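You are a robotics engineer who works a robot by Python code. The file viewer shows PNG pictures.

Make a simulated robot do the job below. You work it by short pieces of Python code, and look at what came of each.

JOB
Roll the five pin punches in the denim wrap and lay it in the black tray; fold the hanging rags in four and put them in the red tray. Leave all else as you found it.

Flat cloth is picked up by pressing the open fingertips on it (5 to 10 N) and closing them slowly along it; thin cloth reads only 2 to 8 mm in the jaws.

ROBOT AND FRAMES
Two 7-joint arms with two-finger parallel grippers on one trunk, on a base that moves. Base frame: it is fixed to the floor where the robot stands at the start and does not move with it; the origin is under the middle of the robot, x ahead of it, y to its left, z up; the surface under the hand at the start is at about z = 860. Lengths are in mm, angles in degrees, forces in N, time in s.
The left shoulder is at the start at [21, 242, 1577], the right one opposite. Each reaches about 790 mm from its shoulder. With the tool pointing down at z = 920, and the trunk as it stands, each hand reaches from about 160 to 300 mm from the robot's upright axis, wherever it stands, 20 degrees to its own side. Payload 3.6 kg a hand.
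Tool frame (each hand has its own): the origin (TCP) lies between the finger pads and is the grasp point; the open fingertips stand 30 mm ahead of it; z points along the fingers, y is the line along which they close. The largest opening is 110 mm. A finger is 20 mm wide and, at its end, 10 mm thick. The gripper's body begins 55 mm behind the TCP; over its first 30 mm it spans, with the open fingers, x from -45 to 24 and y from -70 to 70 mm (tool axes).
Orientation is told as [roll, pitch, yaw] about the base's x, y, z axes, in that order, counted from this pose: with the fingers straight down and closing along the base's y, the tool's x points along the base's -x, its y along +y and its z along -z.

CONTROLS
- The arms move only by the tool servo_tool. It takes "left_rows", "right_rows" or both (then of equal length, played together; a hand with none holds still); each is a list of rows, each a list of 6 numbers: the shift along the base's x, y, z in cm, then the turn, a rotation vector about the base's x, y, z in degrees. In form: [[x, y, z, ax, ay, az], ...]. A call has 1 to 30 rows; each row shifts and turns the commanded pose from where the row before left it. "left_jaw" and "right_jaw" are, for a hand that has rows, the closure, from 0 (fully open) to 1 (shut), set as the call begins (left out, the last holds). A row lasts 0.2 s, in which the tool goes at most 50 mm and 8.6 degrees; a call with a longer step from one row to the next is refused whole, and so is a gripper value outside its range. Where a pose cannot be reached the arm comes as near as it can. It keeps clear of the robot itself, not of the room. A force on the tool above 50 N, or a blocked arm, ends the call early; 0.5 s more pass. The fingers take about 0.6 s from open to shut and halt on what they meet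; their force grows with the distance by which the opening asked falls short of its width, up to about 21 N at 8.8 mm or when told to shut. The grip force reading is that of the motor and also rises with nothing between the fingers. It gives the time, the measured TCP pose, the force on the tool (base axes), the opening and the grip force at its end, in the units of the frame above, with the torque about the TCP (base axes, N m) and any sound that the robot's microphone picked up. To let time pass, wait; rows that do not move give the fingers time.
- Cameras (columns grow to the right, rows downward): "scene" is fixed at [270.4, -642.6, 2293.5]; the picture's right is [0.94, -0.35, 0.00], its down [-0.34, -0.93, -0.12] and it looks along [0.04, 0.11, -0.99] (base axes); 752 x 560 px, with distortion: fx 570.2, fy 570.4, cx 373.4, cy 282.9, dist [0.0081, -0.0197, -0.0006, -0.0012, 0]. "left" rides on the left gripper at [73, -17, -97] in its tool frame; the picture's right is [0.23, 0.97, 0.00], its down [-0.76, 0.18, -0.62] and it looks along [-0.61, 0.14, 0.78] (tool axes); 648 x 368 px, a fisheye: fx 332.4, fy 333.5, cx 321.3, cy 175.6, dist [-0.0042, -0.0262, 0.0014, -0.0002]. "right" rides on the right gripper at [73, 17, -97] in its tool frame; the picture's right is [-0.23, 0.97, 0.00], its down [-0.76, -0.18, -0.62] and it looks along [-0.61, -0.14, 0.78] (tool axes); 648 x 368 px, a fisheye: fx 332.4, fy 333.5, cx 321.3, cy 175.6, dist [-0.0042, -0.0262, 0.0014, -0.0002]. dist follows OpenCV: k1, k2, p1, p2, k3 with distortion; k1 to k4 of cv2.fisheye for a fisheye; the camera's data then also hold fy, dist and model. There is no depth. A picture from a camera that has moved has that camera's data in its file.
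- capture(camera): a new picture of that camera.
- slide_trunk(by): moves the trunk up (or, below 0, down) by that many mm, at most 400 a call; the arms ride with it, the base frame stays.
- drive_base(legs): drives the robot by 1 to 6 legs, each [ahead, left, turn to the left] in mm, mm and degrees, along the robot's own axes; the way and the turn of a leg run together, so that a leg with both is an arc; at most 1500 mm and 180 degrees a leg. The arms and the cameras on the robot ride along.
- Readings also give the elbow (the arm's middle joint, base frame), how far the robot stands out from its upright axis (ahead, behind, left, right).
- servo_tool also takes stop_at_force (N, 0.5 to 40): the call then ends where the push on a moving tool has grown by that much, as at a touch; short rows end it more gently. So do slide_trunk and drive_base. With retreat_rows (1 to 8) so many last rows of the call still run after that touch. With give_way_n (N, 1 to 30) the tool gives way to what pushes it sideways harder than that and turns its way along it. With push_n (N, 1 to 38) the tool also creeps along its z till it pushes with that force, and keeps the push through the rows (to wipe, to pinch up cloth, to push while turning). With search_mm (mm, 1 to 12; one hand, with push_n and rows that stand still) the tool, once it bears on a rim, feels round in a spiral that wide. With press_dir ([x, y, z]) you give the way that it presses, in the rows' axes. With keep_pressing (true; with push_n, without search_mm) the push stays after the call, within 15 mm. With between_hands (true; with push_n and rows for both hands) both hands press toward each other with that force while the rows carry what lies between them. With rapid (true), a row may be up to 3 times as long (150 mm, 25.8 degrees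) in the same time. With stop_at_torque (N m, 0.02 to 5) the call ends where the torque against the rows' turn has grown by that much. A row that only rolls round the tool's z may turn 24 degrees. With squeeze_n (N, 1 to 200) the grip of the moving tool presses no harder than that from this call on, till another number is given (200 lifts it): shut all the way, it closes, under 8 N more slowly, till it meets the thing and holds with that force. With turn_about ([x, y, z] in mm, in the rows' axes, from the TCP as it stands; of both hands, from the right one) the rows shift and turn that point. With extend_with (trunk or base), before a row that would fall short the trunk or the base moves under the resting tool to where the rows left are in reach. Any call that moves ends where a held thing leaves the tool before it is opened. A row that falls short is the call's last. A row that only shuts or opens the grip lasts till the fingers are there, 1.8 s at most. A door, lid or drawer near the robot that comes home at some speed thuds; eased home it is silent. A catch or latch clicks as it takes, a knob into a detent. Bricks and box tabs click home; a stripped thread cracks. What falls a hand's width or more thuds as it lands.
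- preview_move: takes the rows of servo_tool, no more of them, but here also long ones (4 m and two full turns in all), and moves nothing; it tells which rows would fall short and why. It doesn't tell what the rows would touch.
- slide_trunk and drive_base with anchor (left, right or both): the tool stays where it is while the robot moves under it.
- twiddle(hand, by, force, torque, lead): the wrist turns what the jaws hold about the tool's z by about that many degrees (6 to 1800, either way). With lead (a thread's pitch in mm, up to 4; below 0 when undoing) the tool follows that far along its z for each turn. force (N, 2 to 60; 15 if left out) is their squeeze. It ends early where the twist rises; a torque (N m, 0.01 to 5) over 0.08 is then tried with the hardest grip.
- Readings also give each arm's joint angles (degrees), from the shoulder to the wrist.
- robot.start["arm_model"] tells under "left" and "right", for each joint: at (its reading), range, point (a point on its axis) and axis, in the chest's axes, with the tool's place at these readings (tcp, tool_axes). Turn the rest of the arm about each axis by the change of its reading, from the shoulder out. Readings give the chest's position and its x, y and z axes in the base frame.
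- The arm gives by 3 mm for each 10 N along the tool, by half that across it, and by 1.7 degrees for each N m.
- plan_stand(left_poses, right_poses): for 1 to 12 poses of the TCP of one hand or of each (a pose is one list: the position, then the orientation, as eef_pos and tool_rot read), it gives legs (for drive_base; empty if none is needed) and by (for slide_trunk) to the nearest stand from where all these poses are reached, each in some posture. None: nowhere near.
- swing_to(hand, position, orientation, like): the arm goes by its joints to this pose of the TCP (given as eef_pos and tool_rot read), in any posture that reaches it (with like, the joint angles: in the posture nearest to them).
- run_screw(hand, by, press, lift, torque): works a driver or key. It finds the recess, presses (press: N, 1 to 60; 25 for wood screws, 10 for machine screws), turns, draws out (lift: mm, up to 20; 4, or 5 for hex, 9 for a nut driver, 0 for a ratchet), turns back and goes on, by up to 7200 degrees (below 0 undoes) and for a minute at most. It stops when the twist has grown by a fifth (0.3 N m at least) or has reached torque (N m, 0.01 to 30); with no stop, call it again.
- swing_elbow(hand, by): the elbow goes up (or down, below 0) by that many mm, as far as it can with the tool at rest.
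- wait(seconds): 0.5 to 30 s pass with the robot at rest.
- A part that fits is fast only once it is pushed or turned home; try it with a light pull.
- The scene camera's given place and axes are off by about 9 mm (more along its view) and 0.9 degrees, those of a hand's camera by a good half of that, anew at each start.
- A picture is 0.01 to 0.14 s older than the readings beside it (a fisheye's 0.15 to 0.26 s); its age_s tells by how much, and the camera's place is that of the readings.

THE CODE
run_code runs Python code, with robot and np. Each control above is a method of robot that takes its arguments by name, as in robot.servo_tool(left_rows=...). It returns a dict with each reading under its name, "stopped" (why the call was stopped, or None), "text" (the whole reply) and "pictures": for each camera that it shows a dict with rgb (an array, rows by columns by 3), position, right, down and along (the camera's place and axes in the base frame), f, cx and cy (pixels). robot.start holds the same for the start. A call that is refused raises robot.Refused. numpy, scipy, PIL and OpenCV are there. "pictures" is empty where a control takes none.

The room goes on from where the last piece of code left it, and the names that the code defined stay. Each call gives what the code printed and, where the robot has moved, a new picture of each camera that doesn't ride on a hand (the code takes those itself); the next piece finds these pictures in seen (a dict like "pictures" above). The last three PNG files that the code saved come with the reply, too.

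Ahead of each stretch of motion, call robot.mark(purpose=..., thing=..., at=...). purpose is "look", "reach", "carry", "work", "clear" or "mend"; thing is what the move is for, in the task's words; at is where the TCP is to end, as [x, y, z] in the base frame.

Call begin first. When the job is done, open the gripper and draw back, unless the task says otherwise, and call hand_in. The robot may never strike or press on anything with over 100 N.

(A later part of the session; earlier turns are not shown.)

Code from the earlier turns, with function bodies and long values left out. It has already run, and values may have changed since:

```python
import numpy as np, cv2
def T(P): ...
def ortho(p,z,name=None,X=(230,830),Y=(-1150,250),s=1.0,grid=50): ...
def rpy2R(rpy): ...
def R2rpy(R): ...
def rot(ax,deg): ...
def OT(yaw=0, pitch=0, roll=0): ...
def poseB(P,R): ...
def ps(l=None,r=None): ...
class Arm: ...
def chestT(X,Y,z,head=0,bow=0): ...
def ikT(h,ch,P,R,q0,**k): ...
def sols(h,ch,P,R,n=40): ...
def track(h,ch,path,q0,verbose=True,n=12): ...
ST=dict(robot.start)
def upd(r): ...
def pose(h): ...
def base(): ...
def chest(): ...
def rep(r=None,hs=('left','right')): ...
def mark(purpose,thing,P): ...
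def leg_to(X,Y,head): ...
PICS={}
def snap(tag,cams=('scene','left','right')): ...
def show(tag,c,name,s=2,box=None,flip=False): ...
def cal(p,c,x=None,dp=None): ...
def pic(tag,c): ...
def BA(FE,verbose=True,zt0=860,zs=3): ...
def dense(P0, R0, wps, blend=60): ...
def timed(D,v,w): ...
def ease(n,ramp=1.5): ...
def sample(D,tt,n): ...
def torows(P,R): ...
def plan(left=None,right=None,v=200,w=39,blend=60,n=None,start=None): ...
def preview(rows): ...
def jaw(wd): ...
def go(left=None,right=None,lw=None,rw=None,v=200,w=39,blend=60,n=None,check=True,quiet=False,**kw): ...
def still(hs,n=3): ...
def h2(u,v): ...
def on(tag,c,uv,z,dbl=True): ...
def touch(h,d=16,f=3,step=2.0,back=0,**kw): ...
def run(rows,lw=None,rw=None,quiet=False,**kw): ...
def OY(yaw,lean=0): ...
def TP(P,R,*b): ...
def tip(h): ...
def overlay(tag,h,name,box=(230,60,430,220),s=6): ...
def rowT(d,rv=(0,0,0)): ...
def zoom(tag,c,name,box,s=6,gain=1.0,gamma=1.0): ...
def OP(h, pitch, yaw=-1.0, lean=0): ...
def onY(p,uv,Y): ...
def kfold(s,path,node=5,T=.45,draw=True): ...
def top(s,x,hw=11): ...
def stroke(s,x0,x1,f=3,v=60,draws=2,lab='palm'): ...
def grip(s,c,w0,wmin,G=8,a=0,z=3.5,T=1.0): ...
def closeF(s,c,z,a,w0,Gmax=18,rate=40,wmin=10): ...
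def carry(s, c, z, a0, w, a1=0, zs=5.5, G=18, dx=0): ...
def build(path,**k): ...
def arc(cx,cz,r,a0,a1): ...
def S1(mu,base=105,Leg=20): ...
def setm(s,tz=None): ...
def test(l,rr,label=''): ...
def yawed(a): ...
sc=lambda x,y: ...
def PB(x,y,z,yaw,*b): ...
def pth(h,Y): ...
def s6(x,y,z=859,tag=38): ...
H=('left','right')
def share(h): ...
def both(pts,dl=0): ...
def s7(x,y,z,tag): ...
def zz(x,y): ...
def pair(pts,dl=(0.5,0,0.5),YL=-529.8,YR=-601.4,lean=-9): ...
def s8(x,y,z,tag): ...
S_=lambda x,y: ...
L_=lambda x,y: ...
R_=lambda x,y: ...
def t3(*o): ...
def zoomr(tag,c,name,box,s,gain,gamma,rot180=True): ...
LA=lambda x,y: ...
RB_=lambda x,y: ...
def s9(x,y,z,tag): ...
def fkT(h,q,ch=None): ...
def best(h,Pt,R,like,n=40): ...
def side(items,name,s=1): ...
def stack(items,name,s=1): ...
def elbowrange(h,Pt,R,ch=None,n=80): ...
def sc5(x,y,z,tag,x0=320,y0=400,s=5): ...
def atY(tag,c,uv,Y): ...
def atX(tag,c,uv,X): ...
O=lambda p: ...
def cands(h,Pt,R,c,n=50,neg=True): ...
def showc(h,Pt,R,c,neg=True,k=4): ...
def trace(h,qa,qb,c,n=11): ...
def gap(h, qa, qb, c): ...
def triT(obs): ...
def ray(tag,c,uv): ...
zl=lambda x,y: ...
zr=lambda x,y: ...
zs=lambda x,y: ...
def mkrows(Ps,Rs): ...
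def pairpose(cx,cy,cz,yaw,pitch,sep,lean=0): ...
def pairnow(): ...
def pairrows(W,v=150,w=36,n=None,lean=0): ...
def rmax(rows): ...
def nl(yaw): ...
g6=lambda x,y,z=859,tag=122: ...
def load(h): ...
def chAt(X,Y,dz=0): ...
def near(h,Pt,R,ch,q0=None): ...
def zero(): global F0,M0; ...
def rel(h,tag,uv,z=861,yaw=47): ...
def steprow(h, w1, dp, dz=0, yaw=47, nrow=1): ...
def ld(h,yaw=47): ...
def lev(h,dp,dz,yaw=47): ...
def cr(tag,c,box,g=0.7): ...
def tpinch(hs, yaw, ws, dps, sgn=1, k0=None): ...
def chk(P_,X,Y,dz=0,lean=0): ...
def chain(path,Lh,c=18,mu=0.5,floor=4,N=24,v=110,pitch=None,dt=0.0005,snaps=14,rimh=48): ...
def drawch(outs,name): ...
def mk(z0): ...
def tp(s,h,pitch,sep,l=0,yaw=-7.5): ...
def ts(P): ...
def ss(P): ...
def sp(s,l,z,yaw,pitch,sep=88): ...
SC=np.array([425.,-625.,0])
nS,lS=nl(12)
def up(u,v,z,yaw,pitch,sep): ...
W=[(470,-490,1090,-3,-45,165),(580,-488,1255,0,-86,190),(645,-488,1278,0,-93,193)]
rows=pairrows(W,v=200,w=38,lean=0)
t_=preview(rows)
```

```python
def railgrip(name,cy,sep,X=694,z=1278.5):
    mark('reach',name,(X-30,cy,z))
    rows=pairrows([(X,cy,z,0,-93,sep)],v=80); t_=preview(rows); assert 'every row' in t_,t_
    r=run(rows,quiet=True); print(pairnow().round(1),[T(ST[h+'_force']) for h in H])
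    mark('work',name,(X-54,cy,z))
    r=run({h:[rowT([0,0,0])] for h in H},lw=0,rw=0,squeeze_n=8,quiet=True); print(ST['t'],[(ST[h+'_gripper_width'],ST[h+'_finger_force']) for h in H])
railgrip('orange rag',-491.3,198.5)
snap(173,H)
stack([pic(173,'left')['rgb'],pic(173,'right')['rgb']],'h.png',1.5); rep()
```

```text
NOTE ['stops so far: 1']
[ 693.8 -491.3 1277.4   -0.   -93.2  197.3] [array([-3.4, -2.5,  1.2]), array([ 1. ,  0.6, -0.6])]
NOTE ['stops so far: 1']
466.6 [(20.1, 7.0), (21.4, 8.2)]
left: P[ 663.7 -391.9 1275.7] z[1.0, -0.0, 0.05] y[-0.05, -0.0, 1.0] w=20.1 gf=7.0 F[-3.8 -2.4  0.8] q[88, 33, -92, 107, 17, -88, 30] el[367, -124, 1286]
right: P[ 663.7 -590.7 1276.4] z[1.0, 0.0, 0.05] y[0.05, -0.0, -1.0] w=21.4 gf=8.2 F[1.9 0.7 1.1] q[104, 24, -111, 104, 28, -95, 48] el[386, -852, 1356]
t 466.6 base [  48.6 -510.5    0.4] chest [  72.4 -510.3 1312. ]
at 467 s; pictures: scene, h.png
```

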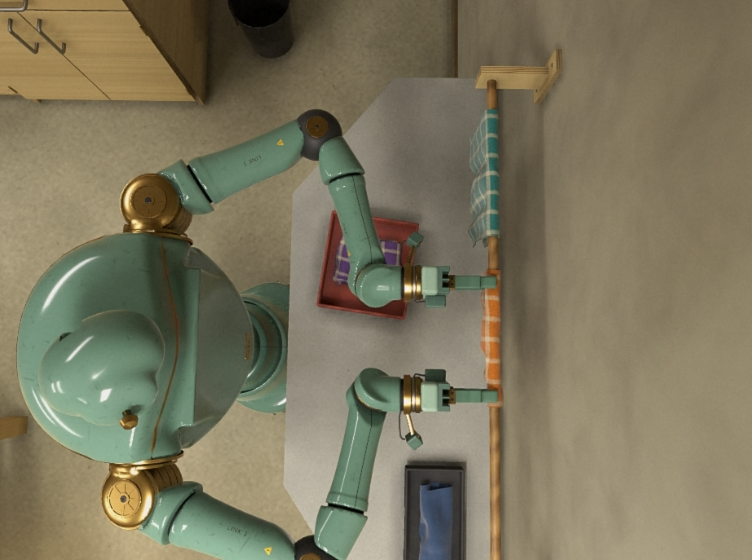

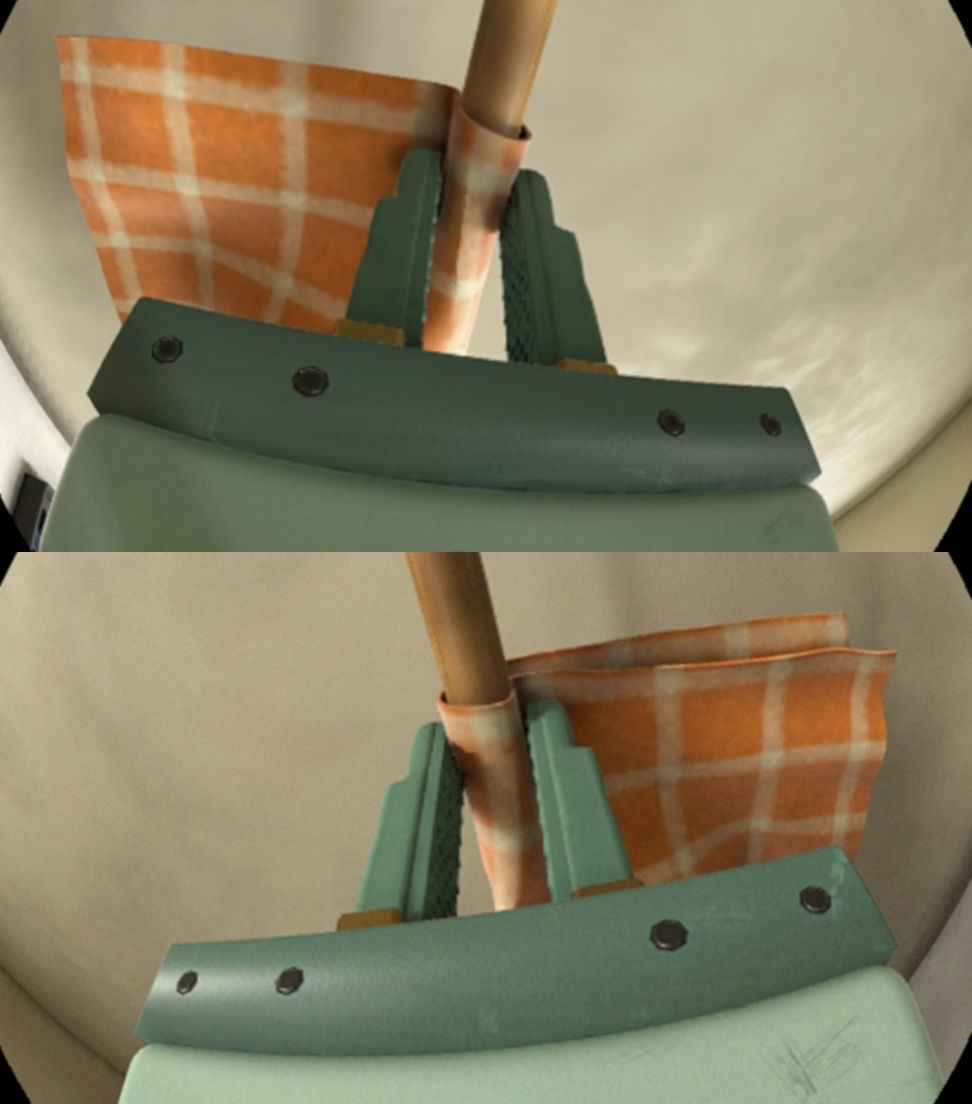

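```python
def railoff():
    r=run({h:[rowT([-2.5,0,0])]*10 for h in H},quiet=True); print(ST['t'],[(ST[h+'_gripper_width'],ST[h+'_finger_force'],T(ST[h+'_force'])) for h in H])
    r=run({h:[rowT([0,0,0])] for h in H},lw=0,rw=0,squeeze_n=200,quiet=True); print(ST['t'],[(ST[h+'_gripper_width'],ST[h+'_finger_force']) for h in H])
railoff()
snap(174,H)
stack([pic(174,'left')['rgb'],pic(174,'right')['rgb']],'h.png',2); rep()
```

```text
NOTE ['stops so far: 1']
469.4 [(2.6, 9.1, array([-3.1, -2.4,  0.5])), (2.6, 8.8, array([ 1.2,  0.7, -0.6]))]
NOTE ['stops so far: 1']
470.2 [(2.3, 21.4), (2.6, 20.8)]
left: P[ 639.7 -391.8 1276.4] z[1.0, -0.0, 0.05] y[-0.05, -0.0, 1.0] w=2.3 gf=21.4 F[-2.6 -2.7  0.3] q[87, 34, -91, 113, 18, -94, 30] el[363, -116, 1279]
right: P[ 639.1 -590.5 1276.4] z[1.0, 0.0, 0.05] y[0.05, -0.0, -1.0] w=2.6 gf=20.8 F[ 1.1  0.5 -0.6] q[103, 26, -109, 110, 29, -101, 48] el[384, -861, 1350]
t 470.2 base [  48.6 -510.5    0.4] chest [  72.5 -510.3 1312. ]
at 470 s; pictures: scene, h.png
```

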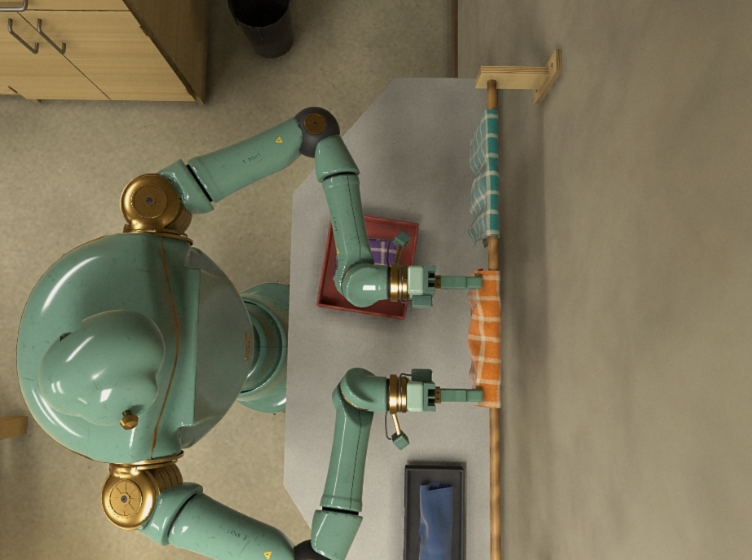

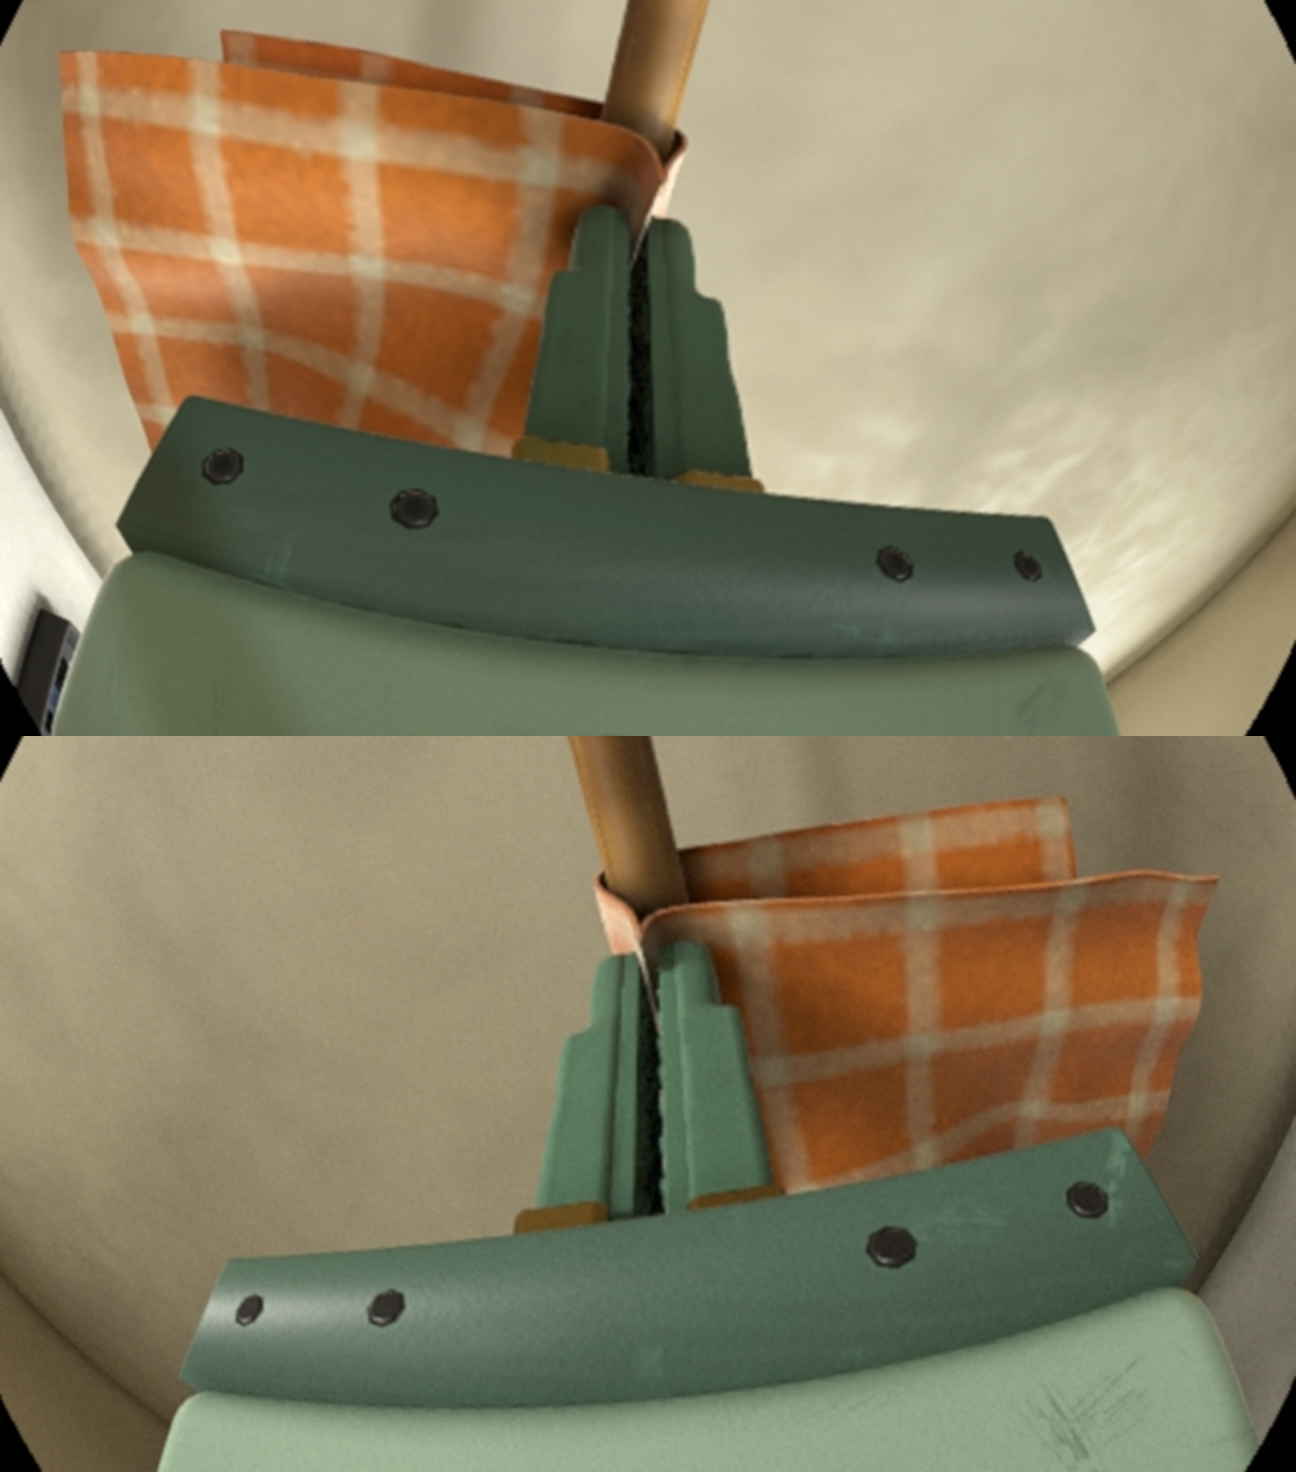

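```python
p=pairnow()
W=[(618,p[1],1281,0,-84,p[5]),(568,p[1],1195,4,-62,203),(578,p[1],1125,9,-47,207),(603,p[1],1088,12,-41,208)]
rows=pairrows(W,v=150,w=36); t_=preview(rows); print(len(rows['left']),rmax(rows),t_); assert 'every row' in t_
mark('carry','orange rag',(585,-586,1110))
r=run(rows)
snap(175)
stack([pic(175,'left')['rgb'],pic(175,'right')['rgb']],'h.png',2)
zoom(175,'scene','z.png',(340,270,500,430),6,gamma=0.8); print(pairnow())
```

```text
11 {'left': (11, 31, np.float64(6.4)), 'right': (11, 29, np.float64(6.4))} every row is in reach
NOTE ['stops so far: 1']
left: P[ 561.5 -393.7 1110.3] z[0.64, 0.14, -0.76] y[0.74, 0.16, 0.65] w=2.3 gf=21.1 F[-0.9 -0.7 -0.7] q[75, 29, -79, 112, 75, -120, 38] el[363, -142, 1224]
right: P[ 605.6 -597.  1110.4] z[0.65, 0.13, -0.75] y[-0.74, -0.15, -0.66] w=2.6 gf=21.1 F[ 0.6  0.4 -0.2] q[96, 30, -103, 104, 68, -74, 8] el[377, -884, 1316]
t 473.4 base [  48.6 -510.5    0.4] chest [  72.2 -510.4 1312.5]
[ 602.8 -491.3 1087.7   12.3  -41.   208.3]
at 474 s; pictures: scene, h.png, z.png
```

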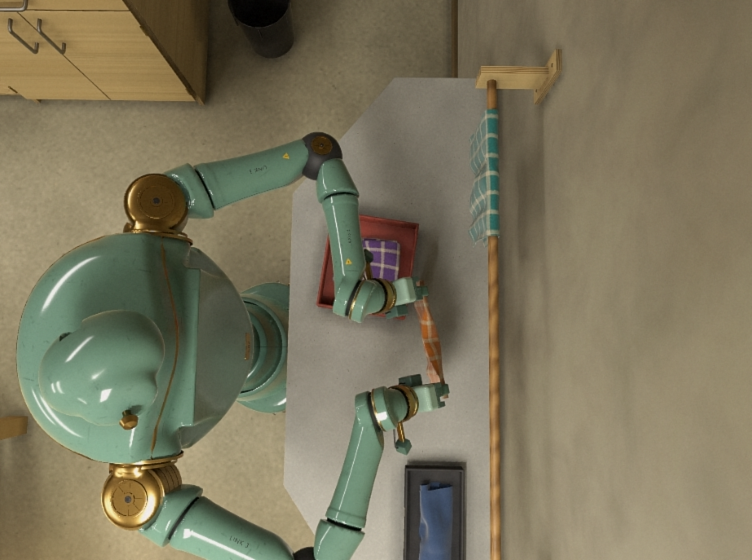

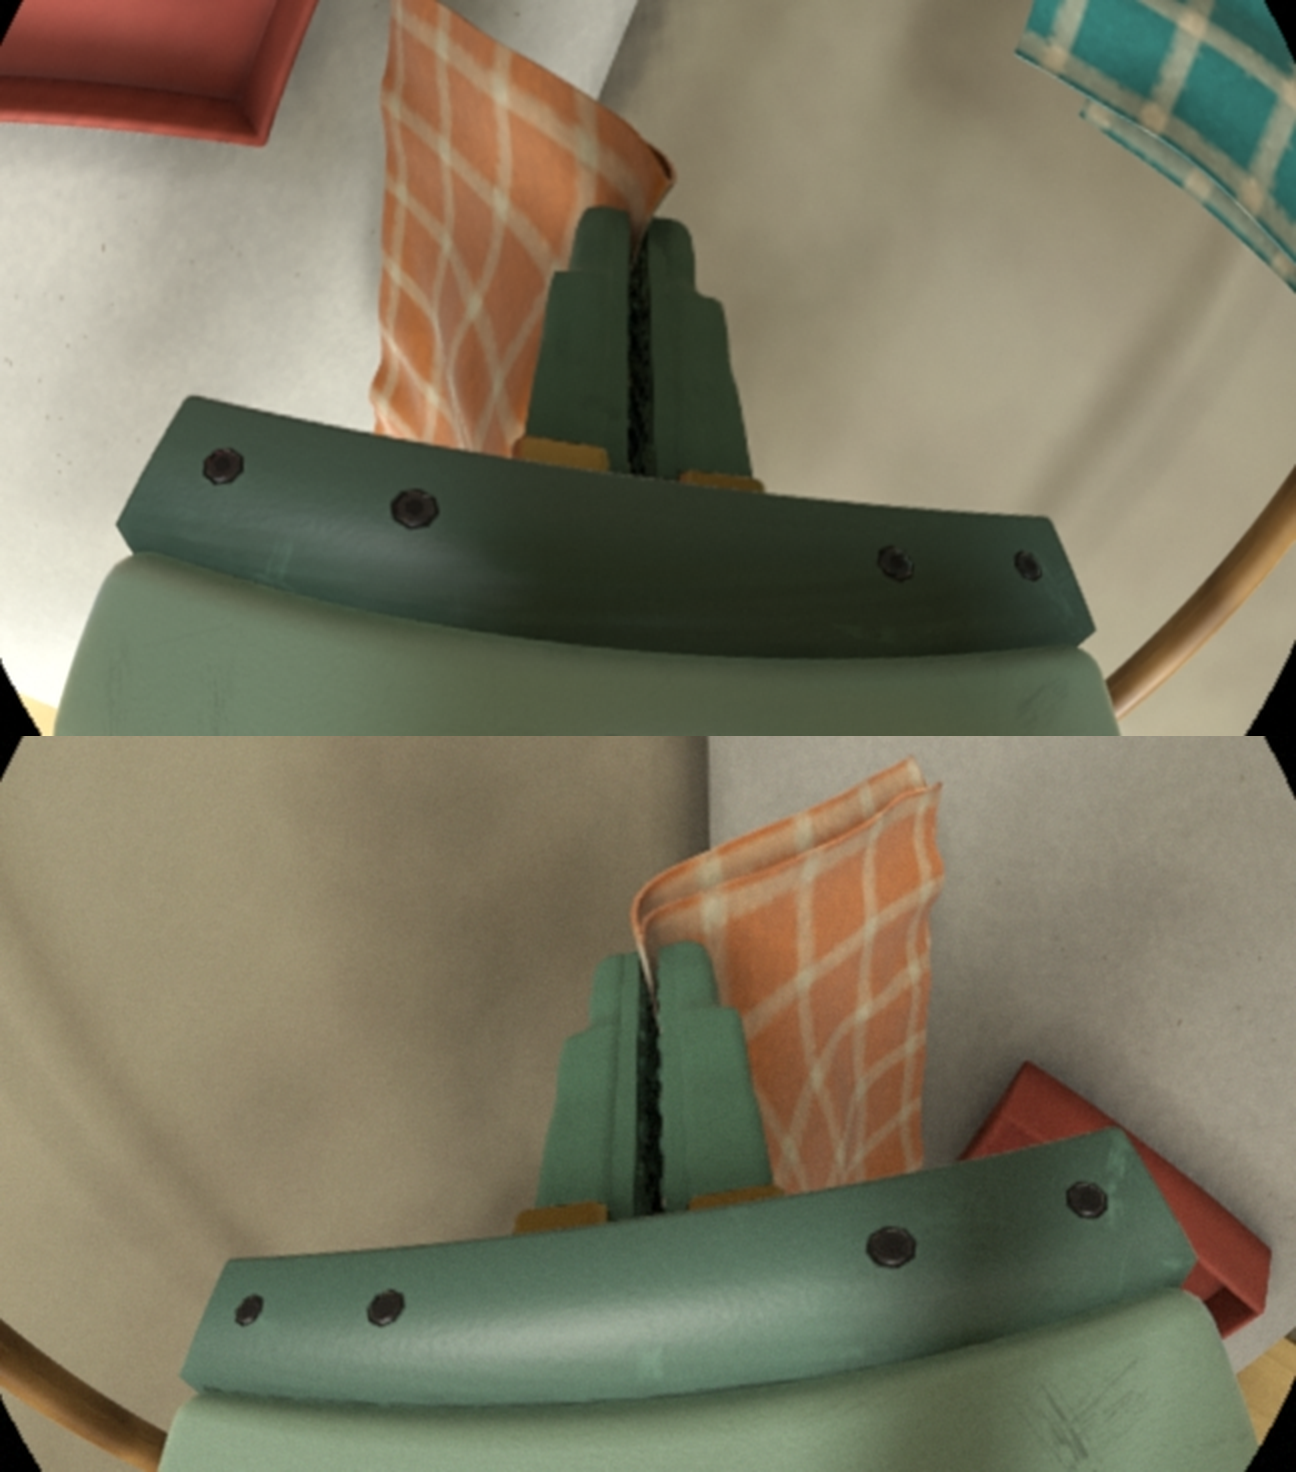

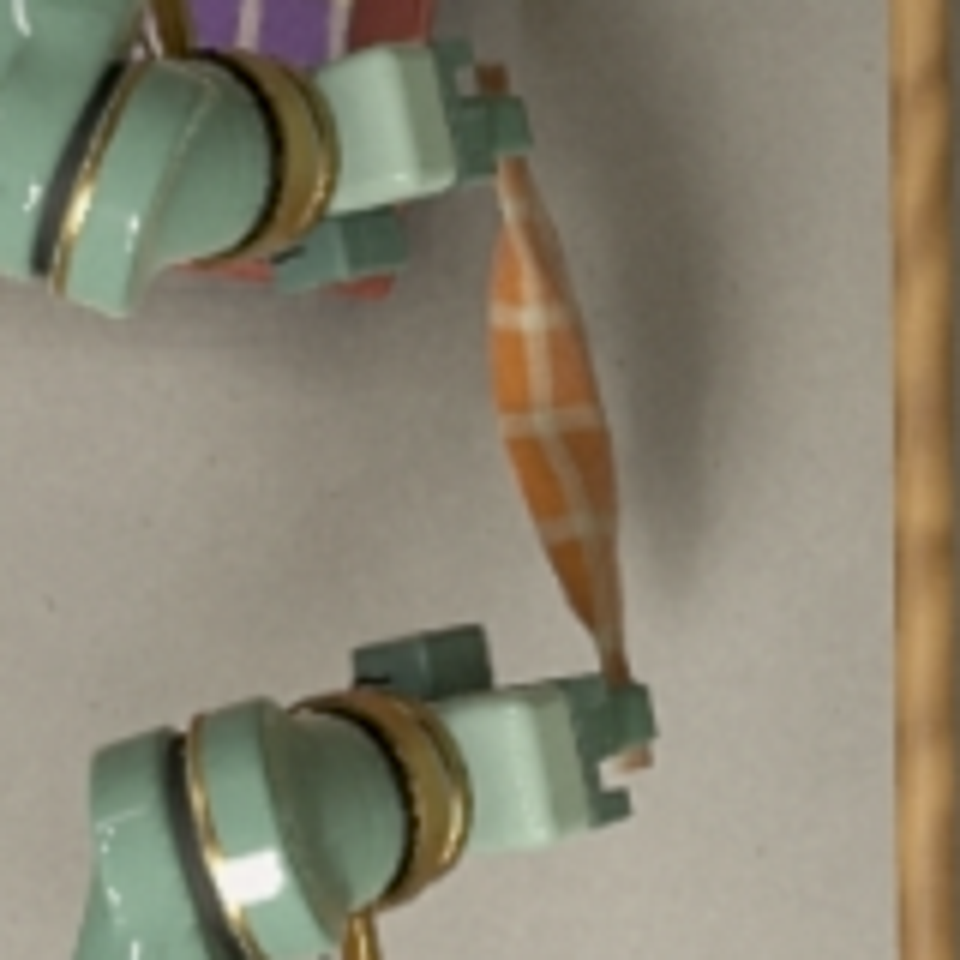

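```python
def firstlay(name,sep):
    W=[up(186,0,1025,12,-40,sep),up(168,0,1000,12,-38,sep),up(105,0,982,12,-33,sep),up(38,0,942,12,-26,sep),up(-24,0,892,12,-19,sep),up(-64,0,867,12,-15,sep)]
    rows=pairrows(W,v=110,w=30); t_=preview(rows); print(len(rows['left']),t_); assert 'every row' in t_
    return run(rows)
mark('carry','orange rag',np.array(up(-64,0,897,0,0,0)[:3]))
r=upd(robot.drive_base(legs=[leg_to(46,-605,0)])); print(base(),pairnow())
r=firstlay('orange rag',211.5)
snap(176)
stack([pic(176,'left')['rgb'],pic(176,'right')['rgb']],'h.png',2)
zoom(176,'scene','z.png',(280,310,460,490),6,gamma=0.8)
```

```text
(np.float64(47.807597192546616), np.float64(-605.0547691330721), -0.10000000000000142) [ 600.4 -587.3 1087.6   11.8  -41.   208.2]
18 every row is in reach
NOTE ['stops so far: 1']
left: P[ 332.3 -537.7  897.7] z[0.26, 0.05, -0.96] y[0.94, 0.2, 0.26] w=2.3 gf=20.6 F[ 0.7 -0.2  4.3] q[48, 25, -94, 119, 67, -117, 57] el[294, -259, 1099]
right: P[ 376.  -744.3  897.7] z[0.26, 0.06, -0.96] y[-0.94, -0.2, -0.27] w=2.6 gf=20.7 F[1.2 0.4 4.6] q[74, 37, -118, 122, 58, -78, 23] el[332, -1015, 1209]
t 479.6 base [  47.9 -605.    -0.1] chest [  69.1 -603.8 1312.6]
at 480 s; pictures: scene, h.png, z.png
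```

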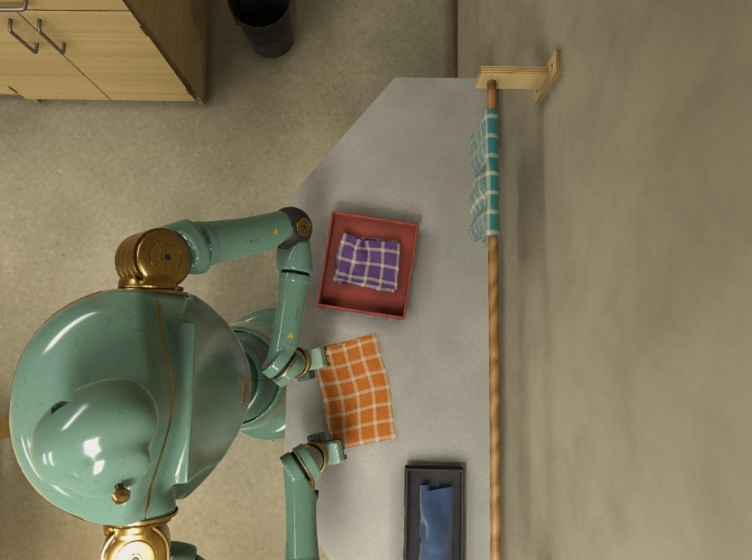

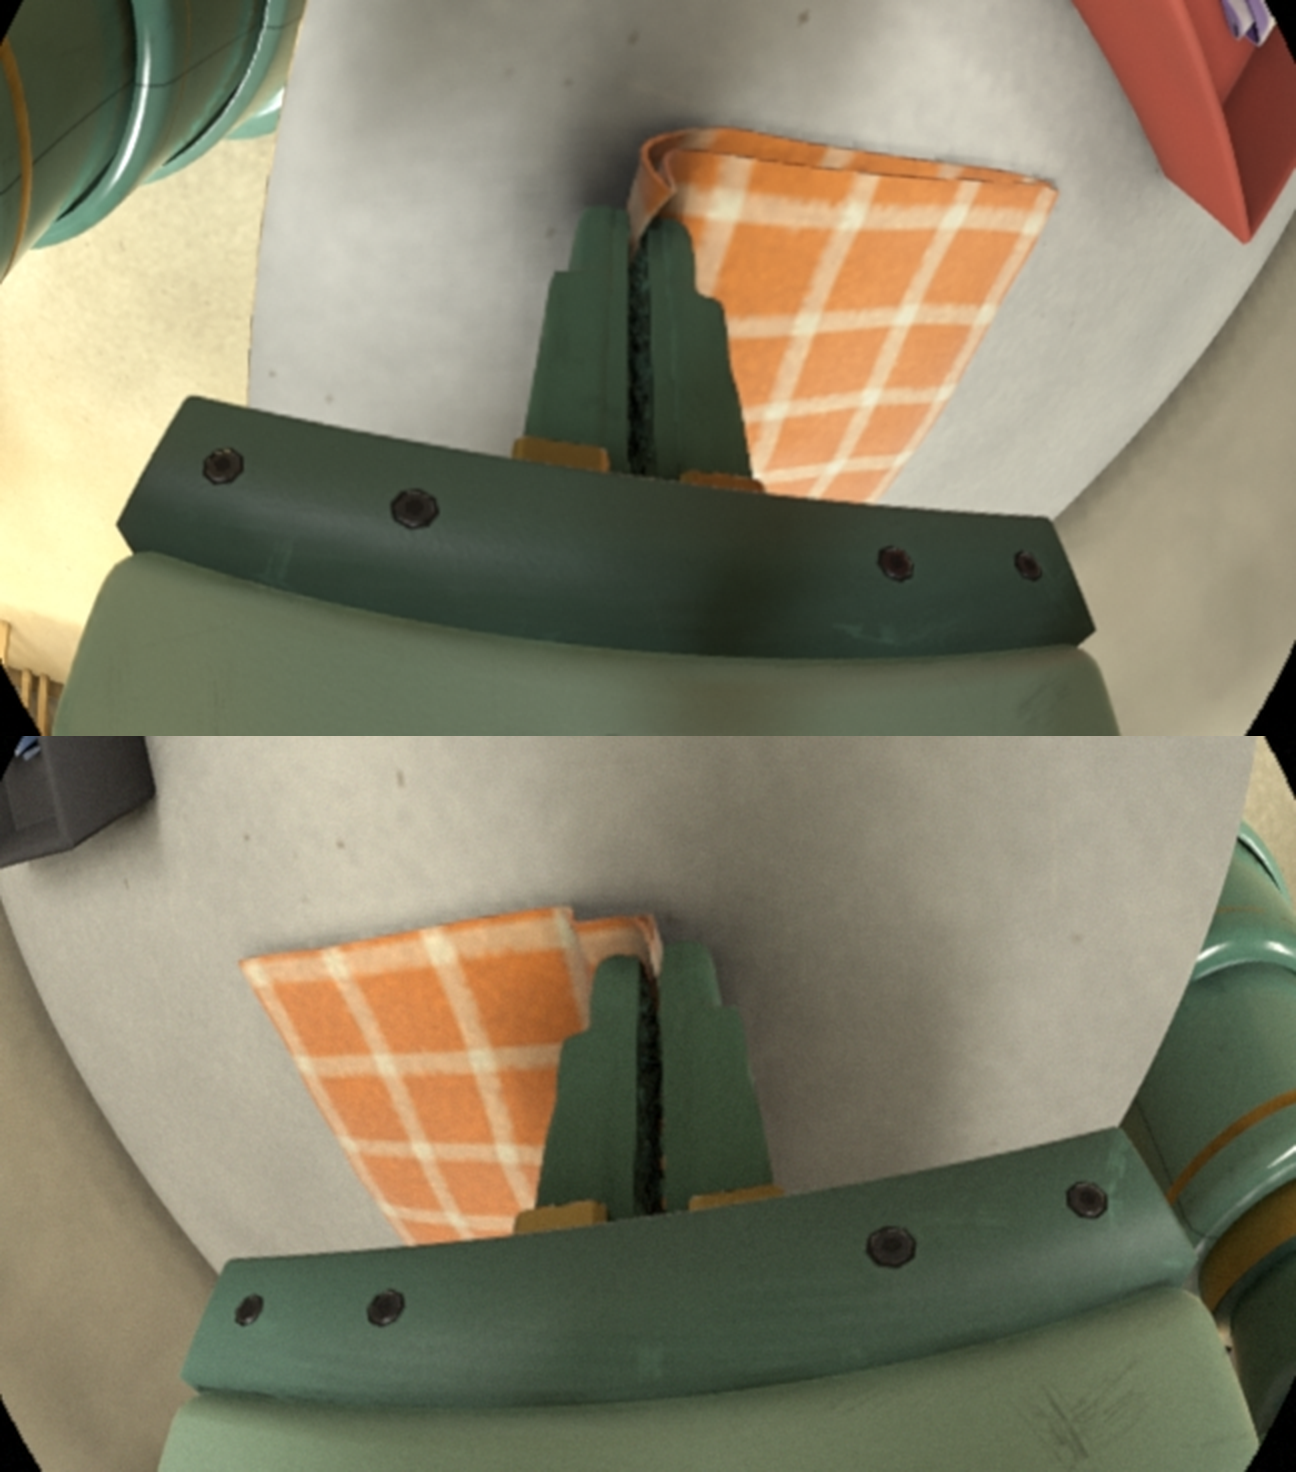

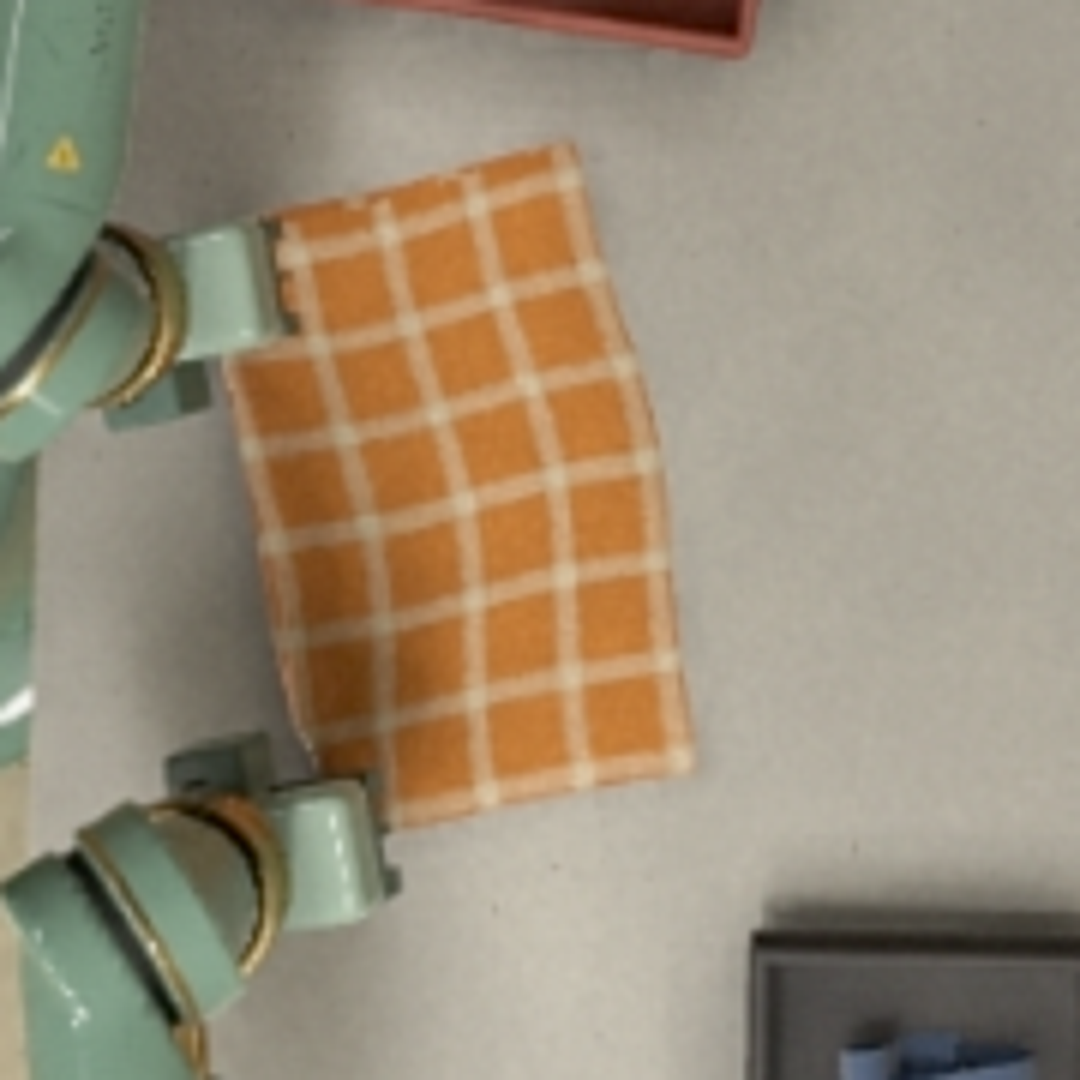

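```python
def us(P): d=np.array(P)-SC; return round(float(d@nS),1),round(float(d@lS),1)
for x,y in [(693,770),(390,828),(575,140),(280,210),(662,460)]: print(us(sc5(x,y,862,176,280,310,6)))
p=pairnow(); b=base()
fin=np.array(up(-2,-112,905,-78,2,135)); fin[1]+=95
W=[up(-74,0,871,12,-15,p[5]),up(-84,0,886,12,-13,p[5]),up(-72,0,925,-5,-8,195),(405,-640,935,-45,-2,160),tuple(fin)]
rows=pairrows(W,v=130,w=38); rows={h:[rowT([0,0,0])]+x for h,x in rows.items()}
t_=preview(rows); print(len(rows['left']),rmax(rows),t_)
chk(up(-2,-112,861,-78,3,135),50,-700)
```

```text
(79.2, -122.3)
(-46.5, -120.8)
(82.1, 138.4)
(-43.8, 134.0)
(91.5, 2.5)
16 {'left': (16, 26, np.float64(8.9)), 'right': (16, 22, np.float64(8.8))} every row is in reach
   left ([64, -2, -89, 57, 92, -95, -77], np.float64(0.1), np.float64(0.0), [363.0, -499.0, 1161.0])
   right ([65, 23, -102, 105, 84, -87, 102], np.float64(0.0), np.float64(0.0), [350.0, -1035.0, 1165.0])
at 480 s; pictures: scene
```

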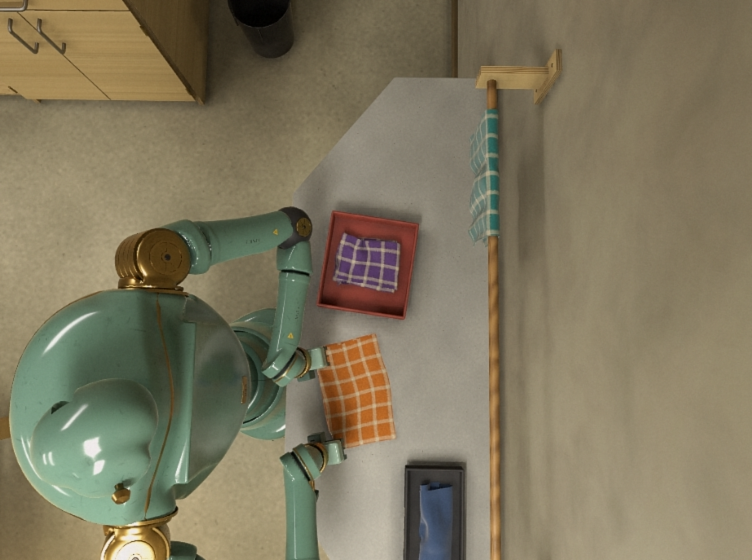

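```python
def toedge(name,u0,v0,dY,sep=135):
    p=pairnow(); fin=np.array(up(u0,v0,900,-78,2.5,sep)); fin[1]+=dY
    W=[up(-74,0,871,12,-15,p[5]),up(-84,0,886,12,-13,p[5]),up(-72,0,925,-5,-8,195),((fin[0]+362)/2,(fin[1]-640)/2,932,-45,-2,160),tuple(fin)]
    rows=pairrows(W,v=130,w=35); rows={h:[rowT([0,0,3])]+x for h,x in rows.items()}
    t_=preview(rows); print(len(rows['left']),rmax(rows),t_); assert 'every row' in t_
    mark('reach',name,np.array(up(u0,v0,932,0,0,0)[:3]))
    r=run(rows,lw=42,rw=42,quiet=True); b=base()
    if dY: r=upd(robot.drive_base(legs=[leg_to(b[0],b[1]-dY,0)]))
    rep(r); print(pairnow())
toedge('orange rag',-3,-104,95)
snap(177)
stack([pic(177,'left')['rgb'],pic(177,'right')['rgb']],'h.png',2)
zoom(177,'scene','z.png',(280,310,460,490),6,gamma=0.8)
```

```text
17 {'left': (17, 25, np.float64(8.5)), 'right': (17, 22, np.float64(8.5))} every row is in reach
NOTE ['stops so far: 1']
left: P[ 509.9 -714.1  931.2] z[-0.0, 0.05, -1.0] y[0.21, -0.98, -0.05] w=42.2 gf=0.2 F[-0.1 -0.1 -0.3] q[62, 1, -78, 67, 90, -109, -70] el[358, -478, 1152]
right: P[ 378.1 -741.7  931.5] z[-0.01, 0.05, -1.0] y[-0.21, 0.98, 0.05] w=41.6 gf=0.2 F[ 0.3  0.4 -0.1] q[76, 21, -108, 109, 91, -84, 106] el[374, -1026, 1214]
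t 485.2 base [  49.7 -698.2    0. ] chest [  69.6 -698.3 1311.8]
[ 443.8 -726.4  901.4  -78.2    2.8  134.8]
at 485 s; pictures: scene, h.png, z.png
```

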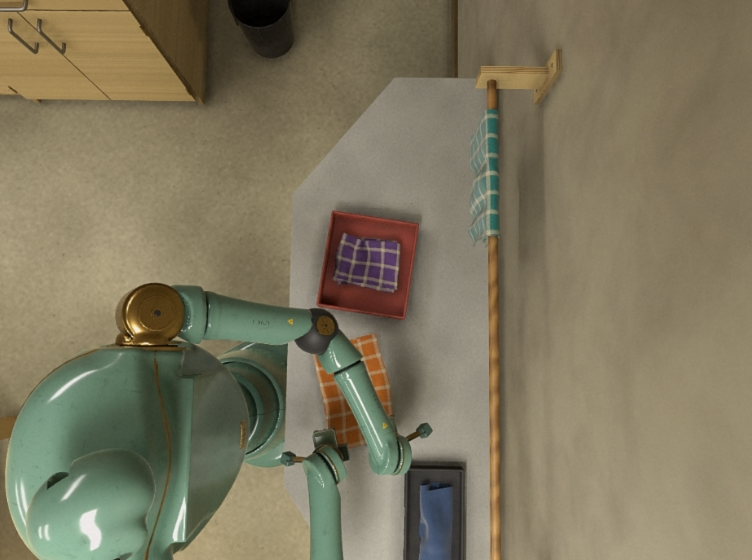

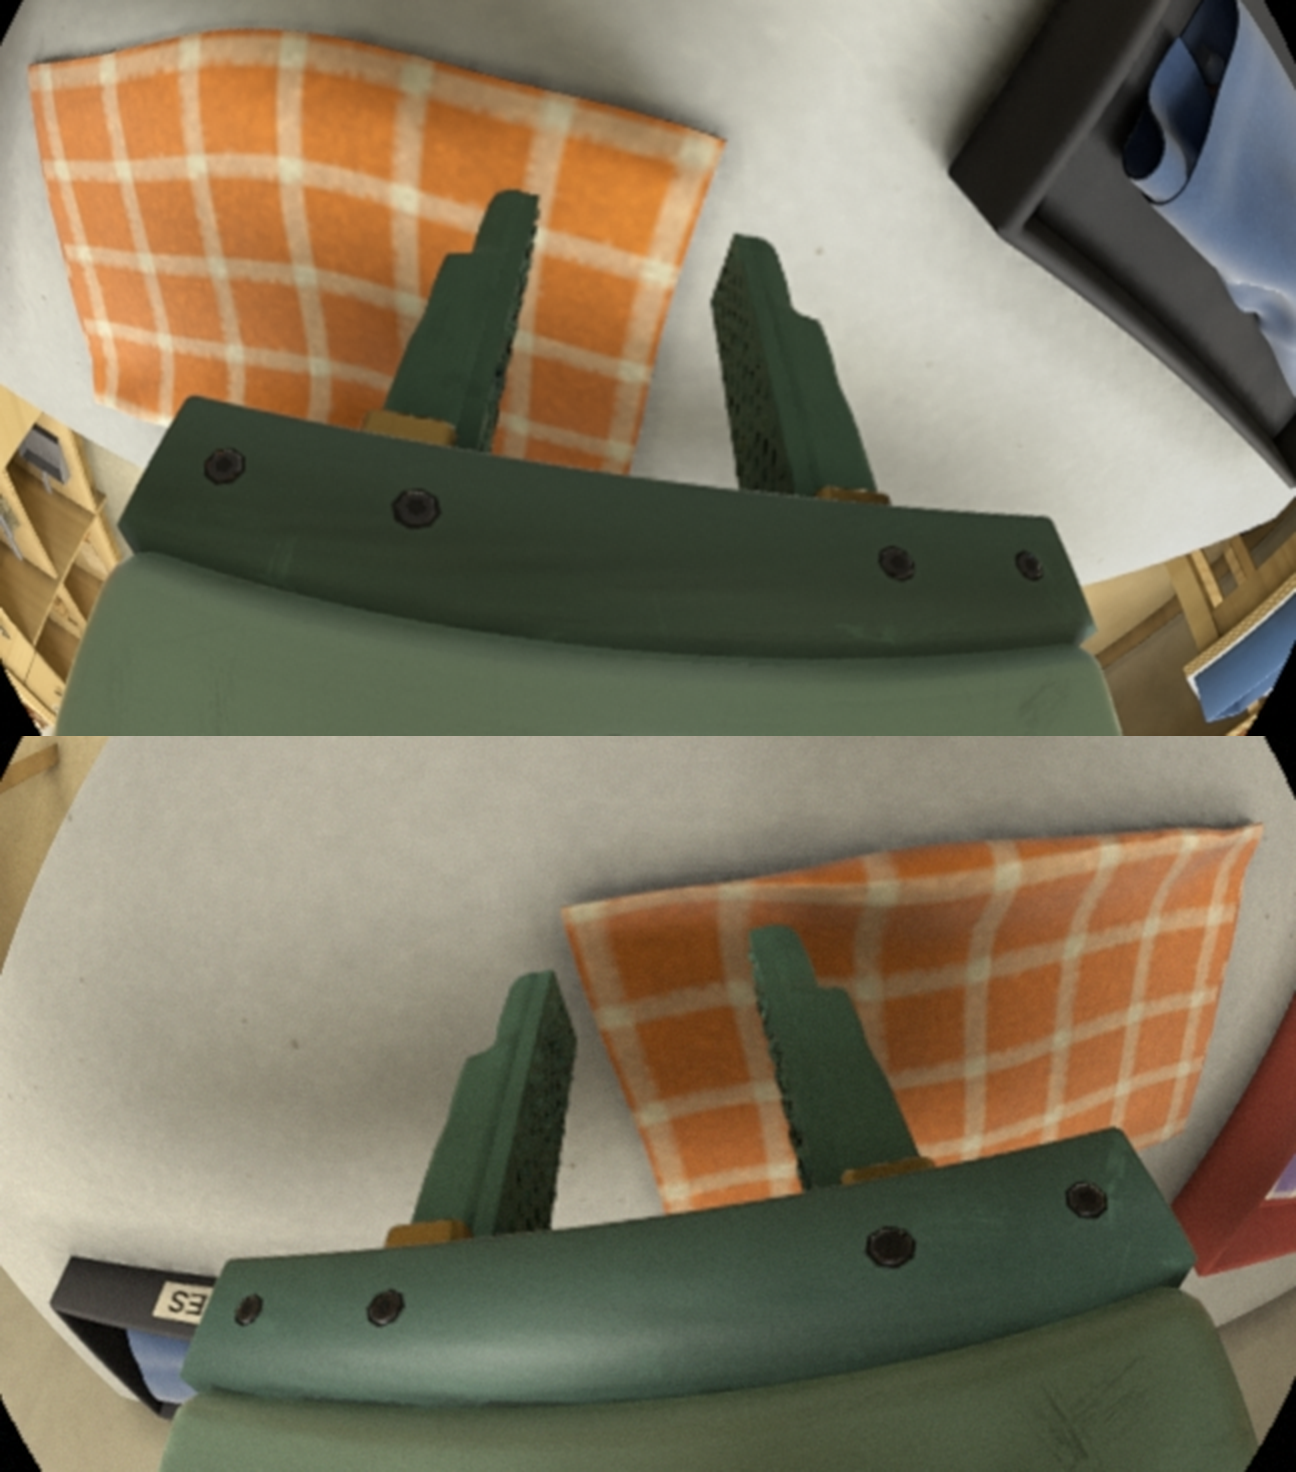

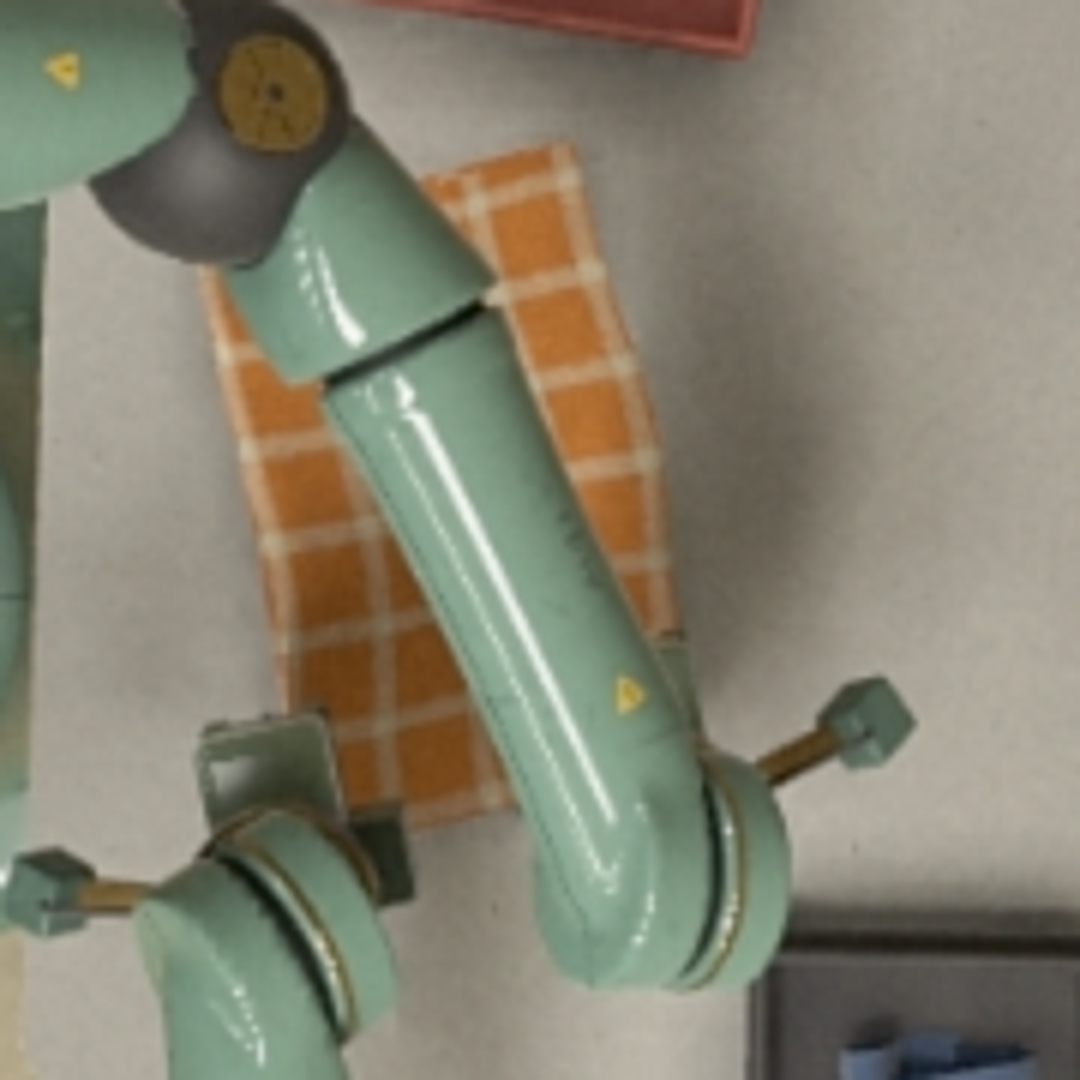

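```python
rel('left',177,[(725,141),(700,205),(675,280),(630,470),(560,95)],862,-78)
rel('right',177,[(562,910-736),(597,1020-736),(667,1212-736),(735,883-736),(875,855-736)],863,-78)
zoom(176,'left','z.png',(400,55,540,125),9); zoom(177,'left','z2.png',(270,35,380,160),8)
```

```text
left (725, 141) [ 524.8 -733.8  862. ] n 23.8 l 10.3
left (700, 205) [ 504.4 -736.6  862. ] n 22.3 l -10.2
left (675, 280) [ 478.7 -741.4  862. ] n 21.6 l -36.4
left (630, 470) [ 394.3 -764.2  862. ] n 26.4 l -123.7
left (560, 95) [ 517.7 -688.5  862. ] n -22.0 l 12.8
right (562, 174) [ 372.9 -764.3  863. ] n 22.6 l -9.8
right (597, 284) [ 408.1 -756.7  863. ] n 22.5 l 26.2
right (667, 476) [ 493.1 -735.5  863. ] n 19.5 l 113.7
right (735, 147) [ 366.5 -718.1  863. ] n -23.9 l -6.5
right (875, 119) [ 357.4 -679.4  863. ] n -63.7 l -7.4
at 485 s; pictures: z.png, z2.png
```

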